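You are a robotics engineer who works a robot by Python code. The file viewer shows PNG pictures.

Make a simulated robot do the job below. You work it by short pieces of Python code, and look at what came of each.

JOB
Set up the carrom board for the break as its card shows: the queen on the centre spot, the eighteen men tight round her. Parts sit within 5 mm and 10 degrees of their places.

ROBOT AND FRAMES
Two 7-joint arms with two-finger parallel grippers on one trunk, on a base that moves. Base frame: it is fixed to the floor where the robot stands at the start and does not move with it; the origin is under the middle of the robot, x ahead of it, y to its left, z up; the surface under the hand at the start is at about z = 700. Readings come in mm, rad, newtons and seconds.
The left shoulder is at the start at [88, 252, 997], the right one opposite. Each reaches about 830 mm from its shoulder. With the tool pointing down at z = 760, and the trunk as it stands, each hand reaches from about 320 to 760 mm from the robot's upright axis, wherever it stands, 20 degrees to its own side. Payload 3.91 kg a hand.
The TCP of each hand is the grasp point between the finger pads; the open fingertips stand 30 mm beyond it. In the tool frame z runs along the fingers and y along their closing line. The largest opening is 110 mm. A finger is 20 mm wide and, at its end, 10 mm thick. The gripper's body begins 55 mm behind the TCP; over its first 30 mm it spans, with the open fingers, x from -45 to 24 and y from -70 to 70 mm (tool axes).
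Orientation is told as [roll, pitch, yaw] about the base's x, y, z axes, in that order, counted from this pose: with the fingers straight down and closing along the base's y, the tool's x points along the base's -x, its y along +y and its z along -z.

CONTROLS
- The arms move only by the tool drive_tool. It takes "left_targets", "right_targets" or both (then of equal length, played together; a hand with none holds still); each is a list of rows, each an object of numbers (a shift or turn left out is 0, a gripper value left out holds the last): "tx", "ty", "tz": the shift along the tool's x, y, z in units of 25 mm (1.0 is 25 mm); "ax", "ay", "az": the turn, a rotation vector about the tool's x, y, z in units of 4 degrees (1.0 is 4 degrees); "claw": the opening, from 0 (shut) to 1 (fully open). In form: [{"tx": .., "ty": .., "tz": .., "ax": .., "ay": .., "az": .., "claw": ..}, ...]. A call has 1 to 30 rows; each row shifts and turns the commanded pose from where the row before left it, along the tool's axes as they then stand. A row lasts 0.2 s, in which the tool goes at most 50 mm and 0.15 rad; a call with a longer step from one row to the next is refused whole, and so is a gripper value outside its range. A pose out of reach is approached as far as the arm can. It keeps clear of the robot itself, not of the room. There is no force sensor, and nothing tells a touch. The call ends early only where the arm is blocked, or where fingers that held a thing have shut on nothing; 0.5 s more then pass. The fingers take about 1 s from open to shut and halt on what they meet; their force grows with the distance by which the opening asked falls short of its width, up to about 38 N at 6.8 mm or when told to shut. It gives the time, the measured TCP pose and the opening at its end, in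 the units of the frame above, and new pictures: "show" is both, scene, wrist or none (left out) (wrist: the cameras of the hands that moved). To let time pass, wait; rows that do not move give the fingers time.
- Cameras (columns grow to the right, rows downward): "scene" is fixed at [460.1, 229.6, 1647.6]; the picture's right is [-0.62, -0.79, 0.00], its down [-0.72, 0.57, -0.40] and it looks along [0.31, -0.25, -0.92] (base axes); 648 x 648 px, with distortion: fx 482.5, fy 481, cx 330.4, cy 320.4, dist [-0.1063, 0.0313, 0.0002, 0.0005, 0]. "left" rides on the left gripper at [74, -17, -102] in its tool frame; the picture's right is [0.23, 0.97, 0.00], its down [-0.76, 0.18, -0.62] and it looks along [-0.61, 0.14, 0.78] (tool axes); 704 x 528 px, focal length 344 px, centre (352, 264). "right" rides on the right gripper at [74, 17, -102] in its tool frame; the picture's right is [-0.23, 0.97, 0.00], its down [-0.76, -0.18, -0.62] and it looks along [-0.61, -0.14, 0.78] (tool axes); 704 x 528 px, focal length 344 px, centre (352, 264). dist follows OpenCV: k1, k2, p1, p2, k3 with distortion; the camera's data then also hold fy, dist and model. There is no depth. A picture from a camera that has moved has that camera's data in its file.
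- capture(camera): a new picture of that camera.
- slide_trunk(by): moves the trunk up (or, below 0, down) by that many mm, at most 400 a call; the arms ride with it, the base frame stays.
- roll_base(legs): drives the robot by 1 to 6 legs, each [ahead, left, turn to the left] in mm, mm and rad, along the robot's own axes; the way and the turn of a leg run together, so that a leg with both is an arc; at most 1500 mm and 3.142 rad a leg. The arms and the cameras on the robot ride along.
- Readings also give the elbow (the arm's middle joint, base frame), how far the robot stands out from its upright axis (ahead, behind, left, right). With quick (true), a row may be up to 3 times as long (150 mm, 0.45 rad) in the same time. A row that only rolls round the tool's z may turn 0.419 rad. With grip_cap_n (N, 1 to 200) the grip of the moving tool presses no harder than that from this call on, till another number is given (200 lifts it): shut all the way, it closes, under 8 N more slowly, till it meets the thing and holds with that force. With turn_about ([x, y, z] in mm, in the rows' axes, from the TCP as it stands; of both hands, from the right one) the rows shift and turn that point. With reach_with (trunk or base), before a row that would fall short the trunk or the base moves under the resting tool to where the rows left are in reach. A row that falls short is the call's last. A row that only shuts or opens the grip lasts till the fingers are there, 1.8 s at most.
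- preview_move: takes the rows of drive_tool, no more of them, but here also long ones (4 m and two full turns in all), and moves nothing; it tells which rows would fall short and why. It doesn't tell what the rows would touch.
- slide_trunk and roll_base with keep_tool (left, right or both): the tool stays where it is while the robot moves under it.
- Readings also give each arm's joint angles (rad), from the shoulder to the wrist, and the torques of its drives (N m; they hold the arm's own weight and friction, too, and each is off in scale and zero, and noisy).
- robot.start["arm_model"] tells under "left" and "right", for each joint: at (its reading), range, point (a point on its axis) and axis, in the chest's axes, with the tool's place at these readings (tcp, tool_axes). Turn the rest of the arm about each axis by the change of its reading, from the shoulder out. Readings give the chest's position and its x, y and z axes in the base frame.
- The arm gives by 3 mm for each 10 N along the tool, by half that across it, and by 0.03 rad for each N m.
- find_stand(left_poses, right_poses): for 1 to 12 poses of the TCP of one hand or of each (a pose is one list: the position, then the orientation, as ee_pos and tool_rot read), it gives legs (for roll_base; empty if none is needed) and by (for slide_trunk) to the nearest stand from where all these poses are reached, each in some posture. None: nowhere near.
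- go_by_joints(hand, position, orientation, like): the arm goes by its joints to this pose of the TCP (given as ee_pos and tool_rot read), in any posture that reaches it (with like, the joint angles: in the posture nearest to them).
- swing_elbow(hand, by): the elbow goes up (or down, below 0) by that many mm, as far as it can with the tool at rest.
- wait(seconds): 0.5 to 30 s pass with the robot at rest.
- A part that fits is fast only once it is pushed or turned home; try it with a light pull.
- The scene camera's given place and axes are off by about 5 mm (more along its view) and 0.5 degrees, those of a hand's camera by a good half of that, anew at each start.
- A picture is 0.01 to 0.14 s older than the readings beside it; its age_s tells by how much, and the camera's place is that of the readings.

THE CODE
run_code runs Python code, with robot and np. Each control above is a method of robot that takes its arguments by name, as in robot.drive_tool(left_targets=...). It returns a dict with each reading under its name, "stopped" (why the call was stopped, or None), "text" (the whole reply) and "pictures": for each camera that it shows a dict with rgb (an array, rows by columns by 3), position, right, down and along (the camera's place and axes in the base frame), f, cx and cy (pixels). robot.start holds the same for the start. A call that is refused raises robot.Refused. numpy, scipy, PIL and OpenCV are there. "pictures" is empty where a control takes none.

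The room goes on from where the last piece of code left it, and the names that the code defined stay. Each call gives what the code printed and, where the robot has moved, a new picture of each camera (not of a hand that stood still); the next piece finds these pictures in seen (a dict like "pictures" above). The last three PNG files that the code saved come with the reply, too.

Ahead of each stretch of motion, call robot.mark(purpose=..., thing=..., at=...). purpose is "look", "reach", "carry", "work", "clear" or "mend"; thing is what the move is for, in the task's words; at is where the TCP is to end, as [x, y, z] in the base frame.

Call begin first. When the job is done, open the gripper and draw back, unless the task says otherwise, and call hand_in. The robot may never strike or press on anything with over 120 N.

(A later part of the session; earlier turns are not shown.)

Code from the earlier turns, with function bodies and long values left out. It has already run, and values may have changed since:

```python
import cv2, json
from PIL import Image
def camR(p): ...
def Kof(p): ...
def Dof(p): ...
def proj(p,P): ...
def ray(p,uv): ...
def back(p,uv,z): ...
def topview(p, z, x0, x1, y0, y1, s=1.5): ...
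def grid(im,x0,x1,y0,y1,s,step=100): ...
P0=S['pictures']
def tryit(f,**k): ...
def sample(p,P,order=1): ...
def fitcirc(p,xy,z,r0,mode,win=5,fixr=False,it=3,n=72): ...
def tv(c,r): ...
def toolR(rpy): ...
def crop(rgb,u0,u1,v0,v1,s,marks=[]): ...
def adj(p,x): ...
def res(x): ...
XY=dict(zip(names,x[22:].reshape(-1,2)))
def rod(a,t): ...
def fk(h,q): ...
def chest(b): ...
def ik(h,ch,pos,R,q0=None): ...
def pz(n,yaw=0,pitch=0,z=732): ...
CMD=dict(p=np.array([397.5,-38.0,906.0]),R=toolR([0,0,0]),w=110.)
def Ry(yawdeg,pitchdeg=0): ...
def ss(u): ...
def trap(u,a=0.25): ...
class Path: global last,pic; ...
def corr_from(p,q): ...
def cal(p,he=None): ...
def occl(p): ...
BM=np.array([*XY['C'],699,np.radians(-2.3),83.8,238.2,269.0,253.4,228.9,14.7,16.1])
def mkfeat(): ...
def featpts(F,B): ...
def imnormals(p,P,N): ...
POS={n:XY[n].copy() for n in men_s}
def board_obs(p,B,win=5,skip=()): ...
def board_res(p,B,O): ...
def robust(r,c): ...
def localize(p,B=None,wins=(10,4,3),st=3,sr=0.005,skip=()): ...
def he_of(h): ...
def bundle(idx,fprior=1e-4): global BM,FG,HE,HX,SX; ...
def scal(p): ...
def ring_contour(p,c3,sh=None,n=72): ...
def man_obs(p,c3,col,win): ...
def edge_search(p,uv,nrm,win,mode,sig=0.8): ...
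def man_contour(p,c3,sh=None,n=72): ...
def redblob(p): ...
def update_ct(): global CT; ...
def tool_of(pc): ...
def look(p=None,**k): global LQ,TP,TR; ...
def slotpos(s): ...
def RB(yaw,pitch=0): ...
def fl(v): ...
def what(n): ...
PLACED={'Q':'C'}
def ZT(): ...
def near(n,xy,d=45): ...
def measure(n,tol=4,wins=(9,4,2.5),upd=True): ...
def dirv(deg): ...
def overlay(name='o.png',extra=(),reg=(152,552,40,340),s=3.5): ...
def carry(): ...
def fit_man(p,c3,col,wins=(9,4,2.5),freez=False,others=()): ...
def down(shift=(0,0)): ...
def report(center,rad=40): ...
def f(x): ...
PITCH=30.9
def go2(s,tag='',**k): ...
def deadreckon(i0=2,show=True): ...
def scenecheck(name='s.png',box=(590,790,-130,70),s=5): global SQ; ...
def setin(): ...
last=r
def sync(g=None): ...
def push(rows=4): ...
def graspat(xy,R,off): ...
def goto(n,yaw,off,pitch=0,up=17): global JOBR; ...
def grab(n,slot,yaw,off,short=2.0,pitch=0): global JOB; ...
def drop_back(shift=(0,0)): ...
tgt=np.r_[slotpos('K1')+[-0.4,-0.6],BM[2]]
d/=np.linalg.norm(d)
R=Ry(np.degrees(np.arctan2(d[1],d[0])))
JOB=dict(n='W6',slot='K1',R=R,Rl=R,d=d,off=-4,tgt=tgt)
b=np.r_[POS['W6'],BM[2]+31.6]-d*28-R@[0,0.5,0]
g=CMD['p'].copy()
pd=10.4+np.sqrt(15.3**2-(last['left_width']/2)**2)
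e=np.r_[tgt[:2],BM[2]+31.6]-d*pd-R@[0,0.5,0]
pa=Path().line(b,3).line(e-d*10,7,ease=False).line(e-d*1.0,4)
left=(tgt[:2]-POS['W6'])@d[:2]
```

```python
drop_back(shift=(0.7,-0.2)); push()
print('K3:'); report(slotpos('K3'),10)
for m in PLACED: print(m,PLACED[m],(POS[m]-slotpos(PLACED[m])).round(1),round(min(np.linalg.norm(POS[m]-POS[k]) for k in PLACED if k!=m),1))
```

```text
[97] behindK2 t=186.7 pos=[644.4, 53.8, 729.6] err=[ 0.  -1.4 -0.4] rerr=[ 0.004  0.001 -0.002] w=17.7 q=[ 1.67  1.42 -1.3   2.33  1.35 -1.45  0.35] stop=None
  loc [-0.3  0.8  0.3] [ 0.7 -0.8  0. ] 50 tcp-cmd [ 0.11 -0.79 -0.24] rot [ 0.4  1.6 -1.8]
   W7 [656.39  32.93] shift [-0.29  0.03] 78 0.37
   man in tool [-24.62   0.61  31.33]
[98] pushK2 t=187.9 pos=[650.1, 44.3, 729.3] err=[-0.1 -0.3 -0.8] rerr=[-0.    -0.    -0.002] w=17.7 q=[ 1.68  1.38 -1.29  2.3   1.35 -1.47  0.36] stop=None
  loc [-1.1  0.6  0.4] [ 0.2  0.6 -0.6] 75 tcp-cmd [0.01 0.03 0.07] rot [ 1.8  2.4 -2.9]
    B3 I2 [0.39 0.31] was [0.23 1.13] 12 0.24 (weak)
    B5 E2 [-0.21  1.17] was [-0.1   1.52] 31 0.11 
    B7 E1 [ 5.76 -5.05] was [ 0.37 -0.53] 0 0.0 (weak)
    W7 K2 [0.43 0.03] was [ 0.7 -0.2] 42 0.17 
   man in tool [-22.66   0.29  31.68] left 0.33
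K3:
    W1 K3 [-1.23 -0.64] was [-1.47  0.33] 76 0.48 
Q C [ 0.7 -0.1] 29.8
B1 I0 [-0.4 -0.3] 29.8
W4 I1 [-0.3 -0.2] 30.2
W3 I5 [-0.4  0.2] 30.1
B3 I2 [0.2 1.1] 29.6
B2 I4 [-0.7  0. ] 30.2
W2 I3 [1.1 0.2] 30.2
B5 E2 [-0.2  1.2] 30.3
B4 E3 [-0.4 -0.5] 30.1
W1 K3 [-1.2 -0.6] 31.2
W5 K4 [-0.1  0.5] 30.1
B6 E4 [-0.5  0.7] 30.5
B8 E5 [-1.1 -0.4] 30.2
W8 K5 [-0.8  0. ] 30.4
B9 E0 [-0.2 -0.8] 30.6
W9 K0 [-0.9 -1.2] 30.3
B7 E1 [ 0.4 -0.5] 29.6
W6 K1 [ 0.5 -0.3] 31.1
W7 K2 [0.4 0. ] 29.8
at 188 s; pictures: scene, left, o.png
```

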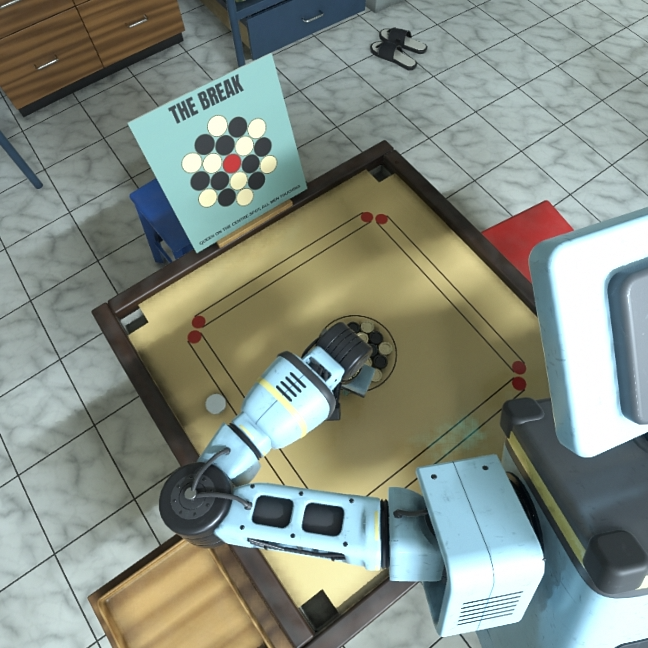

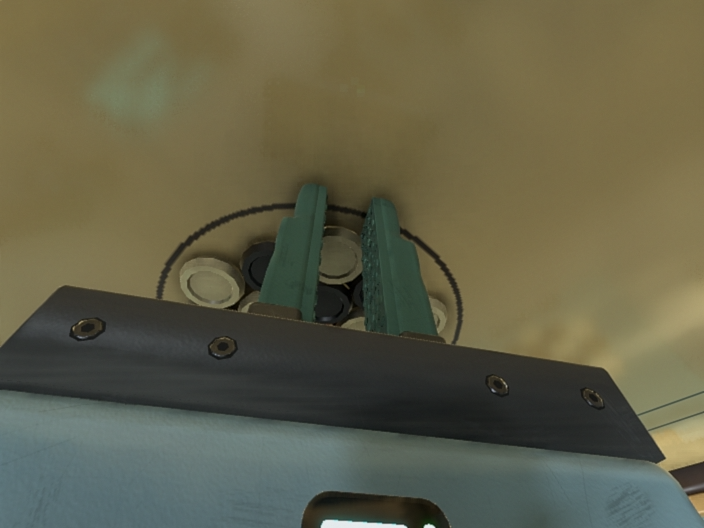

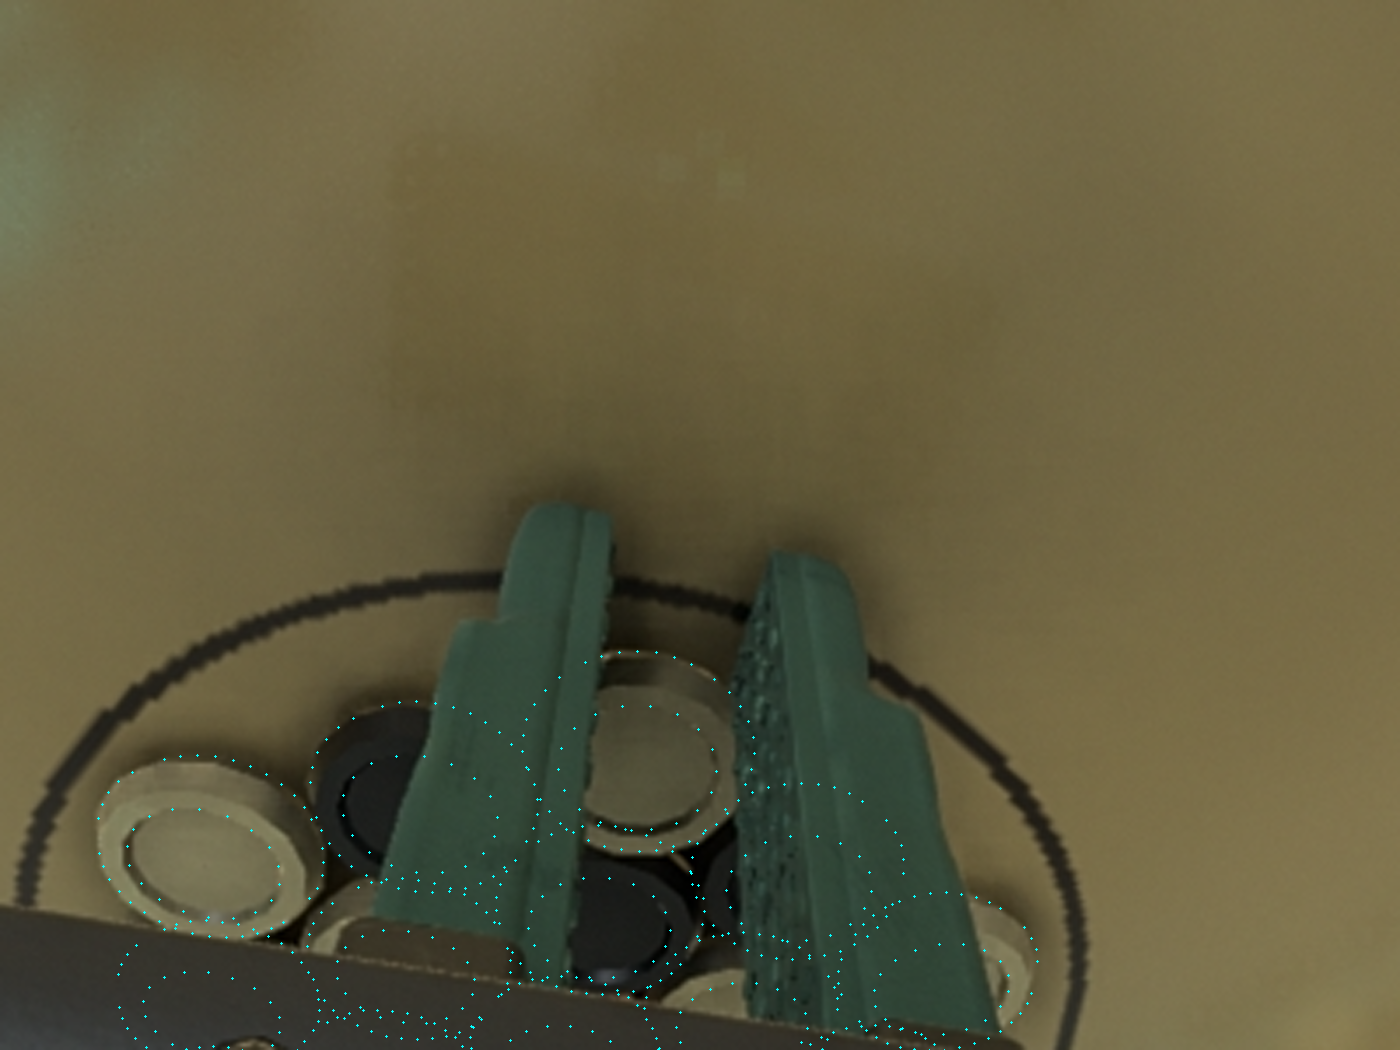

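```python
POS['W1']=slotpos('K3')+[-1.4,0.0]
bk=-JOB['d']; R=RB(0); d=R@[-1,0,0]; tgt=np.r_[slotpos('K3')+[1.1,0.2],BM[2]]
JOB=dict(n='W1',slot='K3',R=R,Rl=R,d=d,off=-4,tgt=tgt)
b=np.r_[POS['W1'],BM[2]+31.6]-d*29-R@[0,0.4,0]; sync(); g=CMD['p'].copy()
robot.mark(purpose="reach",thing="a white man",at=fl(b))
Path().add(g+[0,0,6]+3*bk).add(g+[0,0,17]+4*bk).fly(b+[0,0,16],R,bump=4).line(b,3).go('behindK3'); look(); measure('W1',tol=2.5,wins=(6,4,2.5))
push()
```

```text
[99] behindK3 t=191.5 pos=[596.2, -26.7, 729.6] err=[-0.8  0.1 -0.4] rerr=[-0.001  0.003 -0.001] w=17.8 q=[ 1.69  1.13 -1.31  2.4   1.29 -1.59  1.72] stop=None
  loc [ 0.7  0.1 -0.3] [-0.8 -0.1  0.2] 68 tcp-cmd [-0.66  0.37 -0.26] rot [-0.7  4.2 -2.1]
   W1 [625.86 -27.34] shift [-0.14  0.22] 62 0.34
[100] pushK3 t=192.7 pos=[605.9, -27.7, 729.8] err=[ 0.2 -0.7 -0.3] rerr=[-0.001  0.005 -0.001] w=17.7 q=[ 1.7   1.13 -1.3   2.37  1.3  -1.58  1.69] stop=None
  loc [ 0.3 -0.2  0.3] [-0.3 -0.4 -0.2] 85 tcp-cmd [-0.42 -0.5  -0.31] rot [-0.9  3.5 -2.5]
    W2 I3 [1.33 0.76] was [1.06 0.16] 27 0.29 (weak)
    B5 E2 [2.09 1.25] was [-0.21  1.17] 19 0.72 (weak)
    B4 E3 [-0.07 -0.4 ] was [-0.36 -0.54] 28 0.36 (weak)
    W1 K3 [ 0.28 -0.34] was [1.1 0.2] 52 0.36 
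   man in tool [-22.56   0.55  31.28] left 0.8
at 193 s; pictures: scene, left, o.png
```

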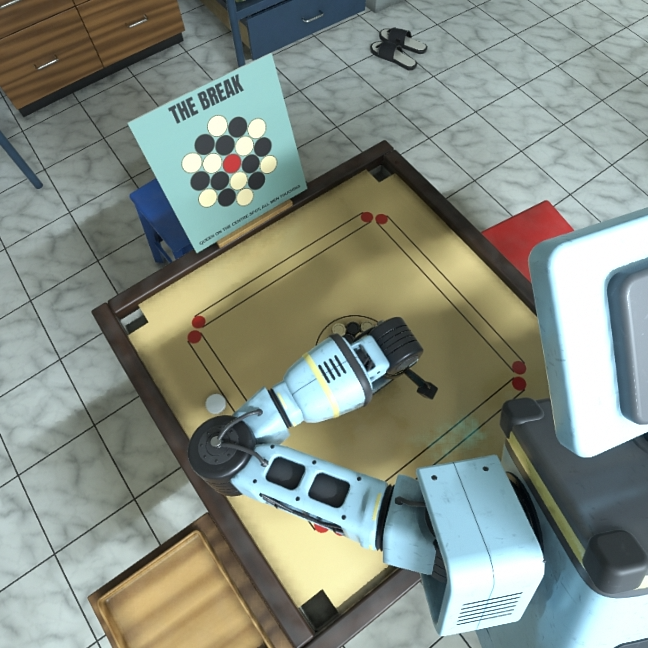

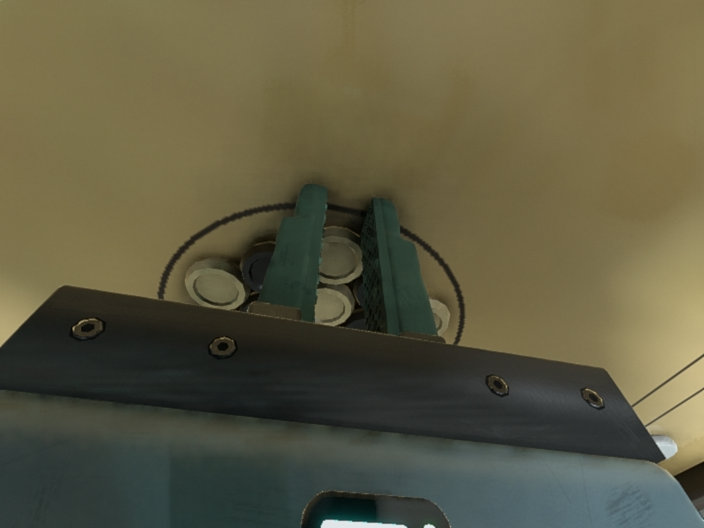

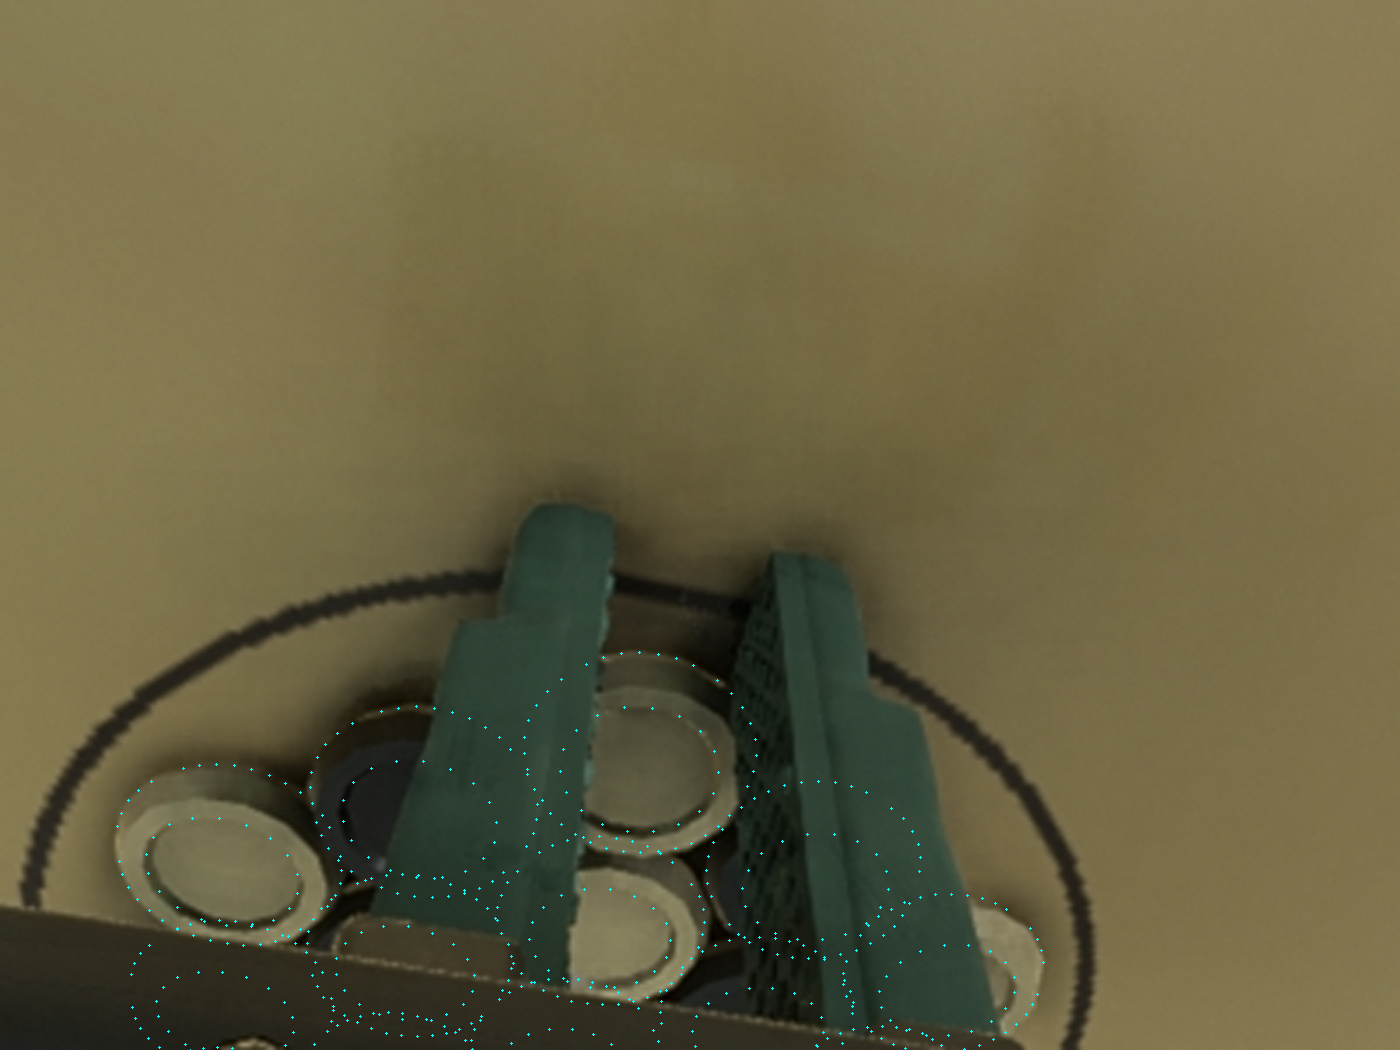

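```python
sync(); g=CMD['p'].copy(); bk=-JOB['d']; e=np.array([645,205,870.])
robot.mark(purpose="clear",thing="the carrom board",at=fl(e))
Path().add(g+[0,0,6]+3*bk).add(g+[0,0,22]+4*bk).add(g+[2,3,48]).fly(e,RB(-30),w=110,bump=20).go('clear')
def final():
    p=robot.capture(camera='scene')['pictures']['scene']; q,x,O=localize(scal(p)); print('board vs start',x.round(3),len(O))
    F={}
    for m in PLACED:
        c,k,e=fit_man(q,[*POS[m],BM[2]],m[0],wins=(2,1.5)); F[m]=c[:2]
    for m in PLACED:
        ideal=BM[:2]+(slotpos(PLACED[m])-BM[:2])*30.4/PITCH
        print(m,PLACED[m],'scene',(F[m]-ideal).round(1),round(np.linalg.norm(F[m]-ideal),1),'hand cam',round(np.linalg.norm(POS[m]-ideal),1))
    print('striker',fitcirc(q,XY['S'],BM[2]+6,20,'white')[0],fitcirc(scal(P0['scene']),XY['S'],BM[2]+6,20,'white')[0])
    box=(590,790,-130,70); s=5; im=topview(q,BM[2]+5,*box,s)
    for m in PLACED:
        ideal=BM[:2]+(slotpos(PLACED[m])-BM[:2])*30.4/PITCH; cv2.circle(im,(int((box[3]-ideal[1])*s+.5),int((box[1]-ideal[0])*s+.5)),int(15.2*s),(0,255,255),1)
    Image.fromarray(im).save('s.png')
final()
```

```text
[101] clear t=195.3 pos=[642.9, 204.7, 870.8] err=[-2.1 -0.3  0.8] rerr=[-0.003  0.003  0.   ] w=110.1 q=[ 1.92  1.95 -1.15  2.31  1.76 -1.63  0.35] stop=None
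board vs start [ 0.055 -0.016  0.029  0.     0.    -0.   ] 1119
Q C scene [ 0.8 -0.1] 0.8 hand cam 0.8
B1 I0 scene [-0.9 -1.2] 1.5 hand cam 0.3
W4 I1 scene [ 0.6 -0.4] 0.7 hand cam 0.2
W3 I5 scene [-0.2 -0.9] 0.9 hand cam 0.3
B3 I2 scene [ 1.5 -1.7] 2.3 hand cam 1.6
B2 I4 scene [0.5 0.6] 0.8 hand cam 1.0
W2 I3 scene [ 0.3 -0.6] 0.7 hand cam 0.6
B5 E2 scene [-0.8  2.2] 2.4 hand cam 1.9
B4 E3 scene [-1.4 -0.3] 1.4 hand cam 1.5
W1 K3 scene [-0.4 -0.9] 1.0 hand cam 0.8
W5 K4 scene [-0.2 -1.7] 1.7 hand cam 0.8
B6 E4 scene [0.  0.2] 0.2 hand cam 0.5
B8 E5 scene [-0.8 -0.8] 1.2 hand cam 0.9
W8 K5 scene [ 1.8 -3.5] 3.9 hand cam 0.9
B9 E0 scene [ 0.4 -0.1] 0.4 hand cam 0.8
W9 K0 scene [-0.7 -2.2] 2.3 hand cam 1.2
B7 E1 scene [0.7 0.8] 1.1 hand cam 0.5
W6 K1 scene [1.8 0. ] 1.8 hand cam 1.2
W7 K2 scene [1.1 0.8] 1.3 hand cam 0.9
striker [775.18  256.358] [777.906 258.366]
at 195 s; pictures: scene, left, s.png
```

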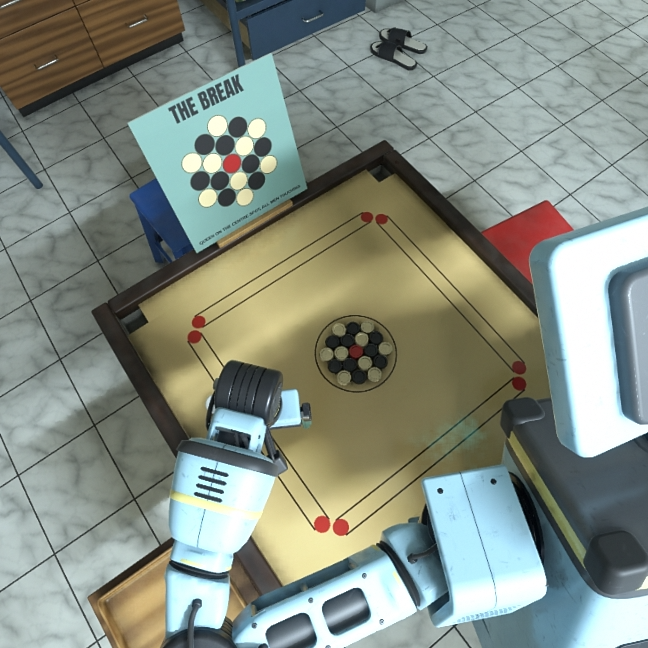

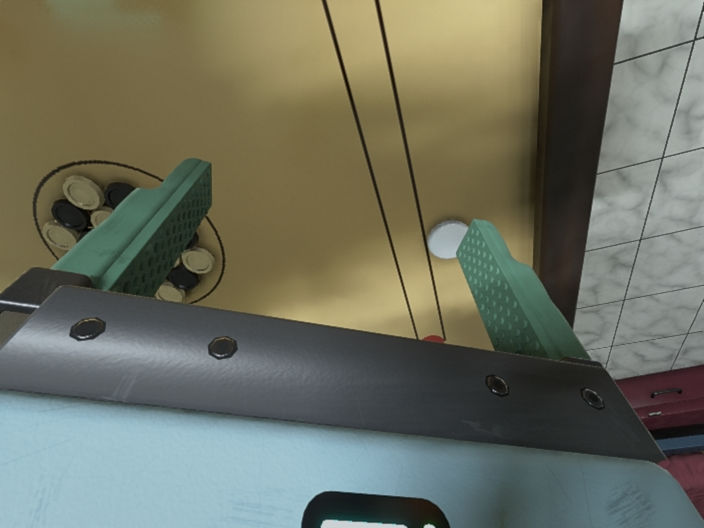

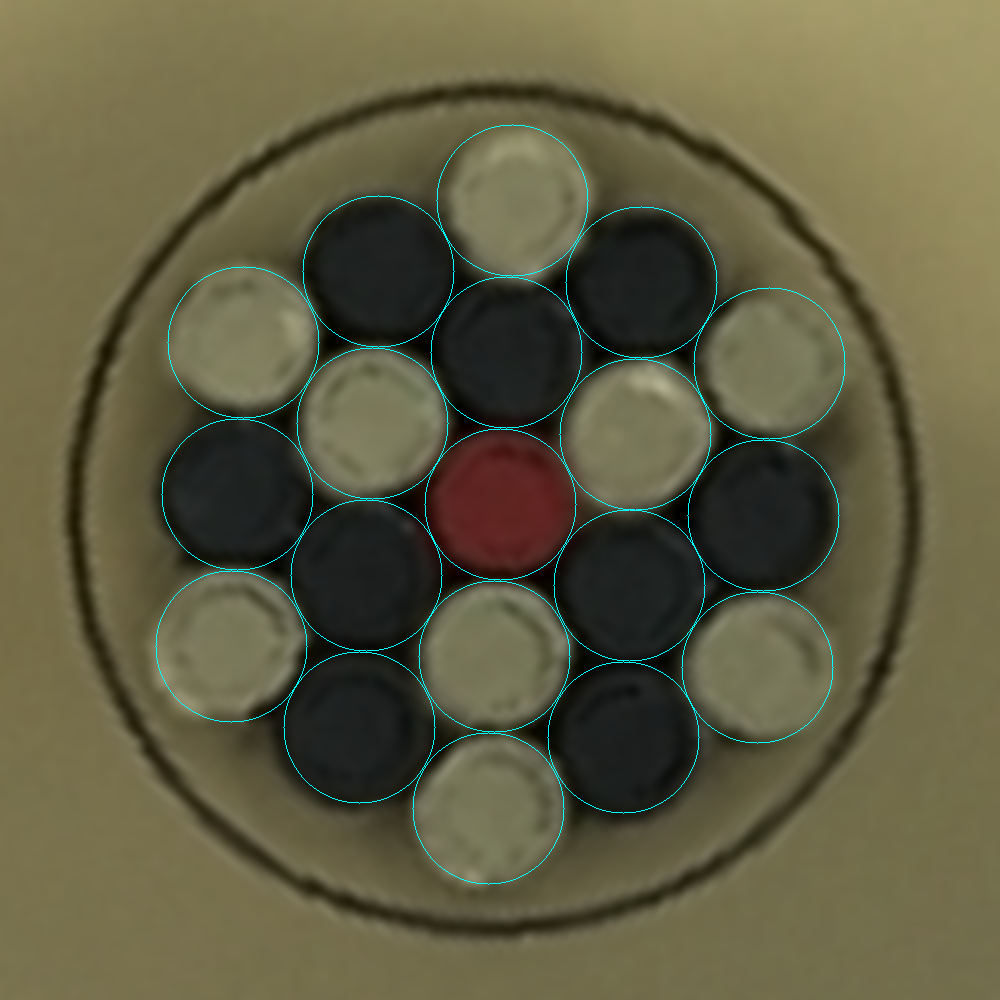

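Request:
hand_in()

```text
Handed in.
```

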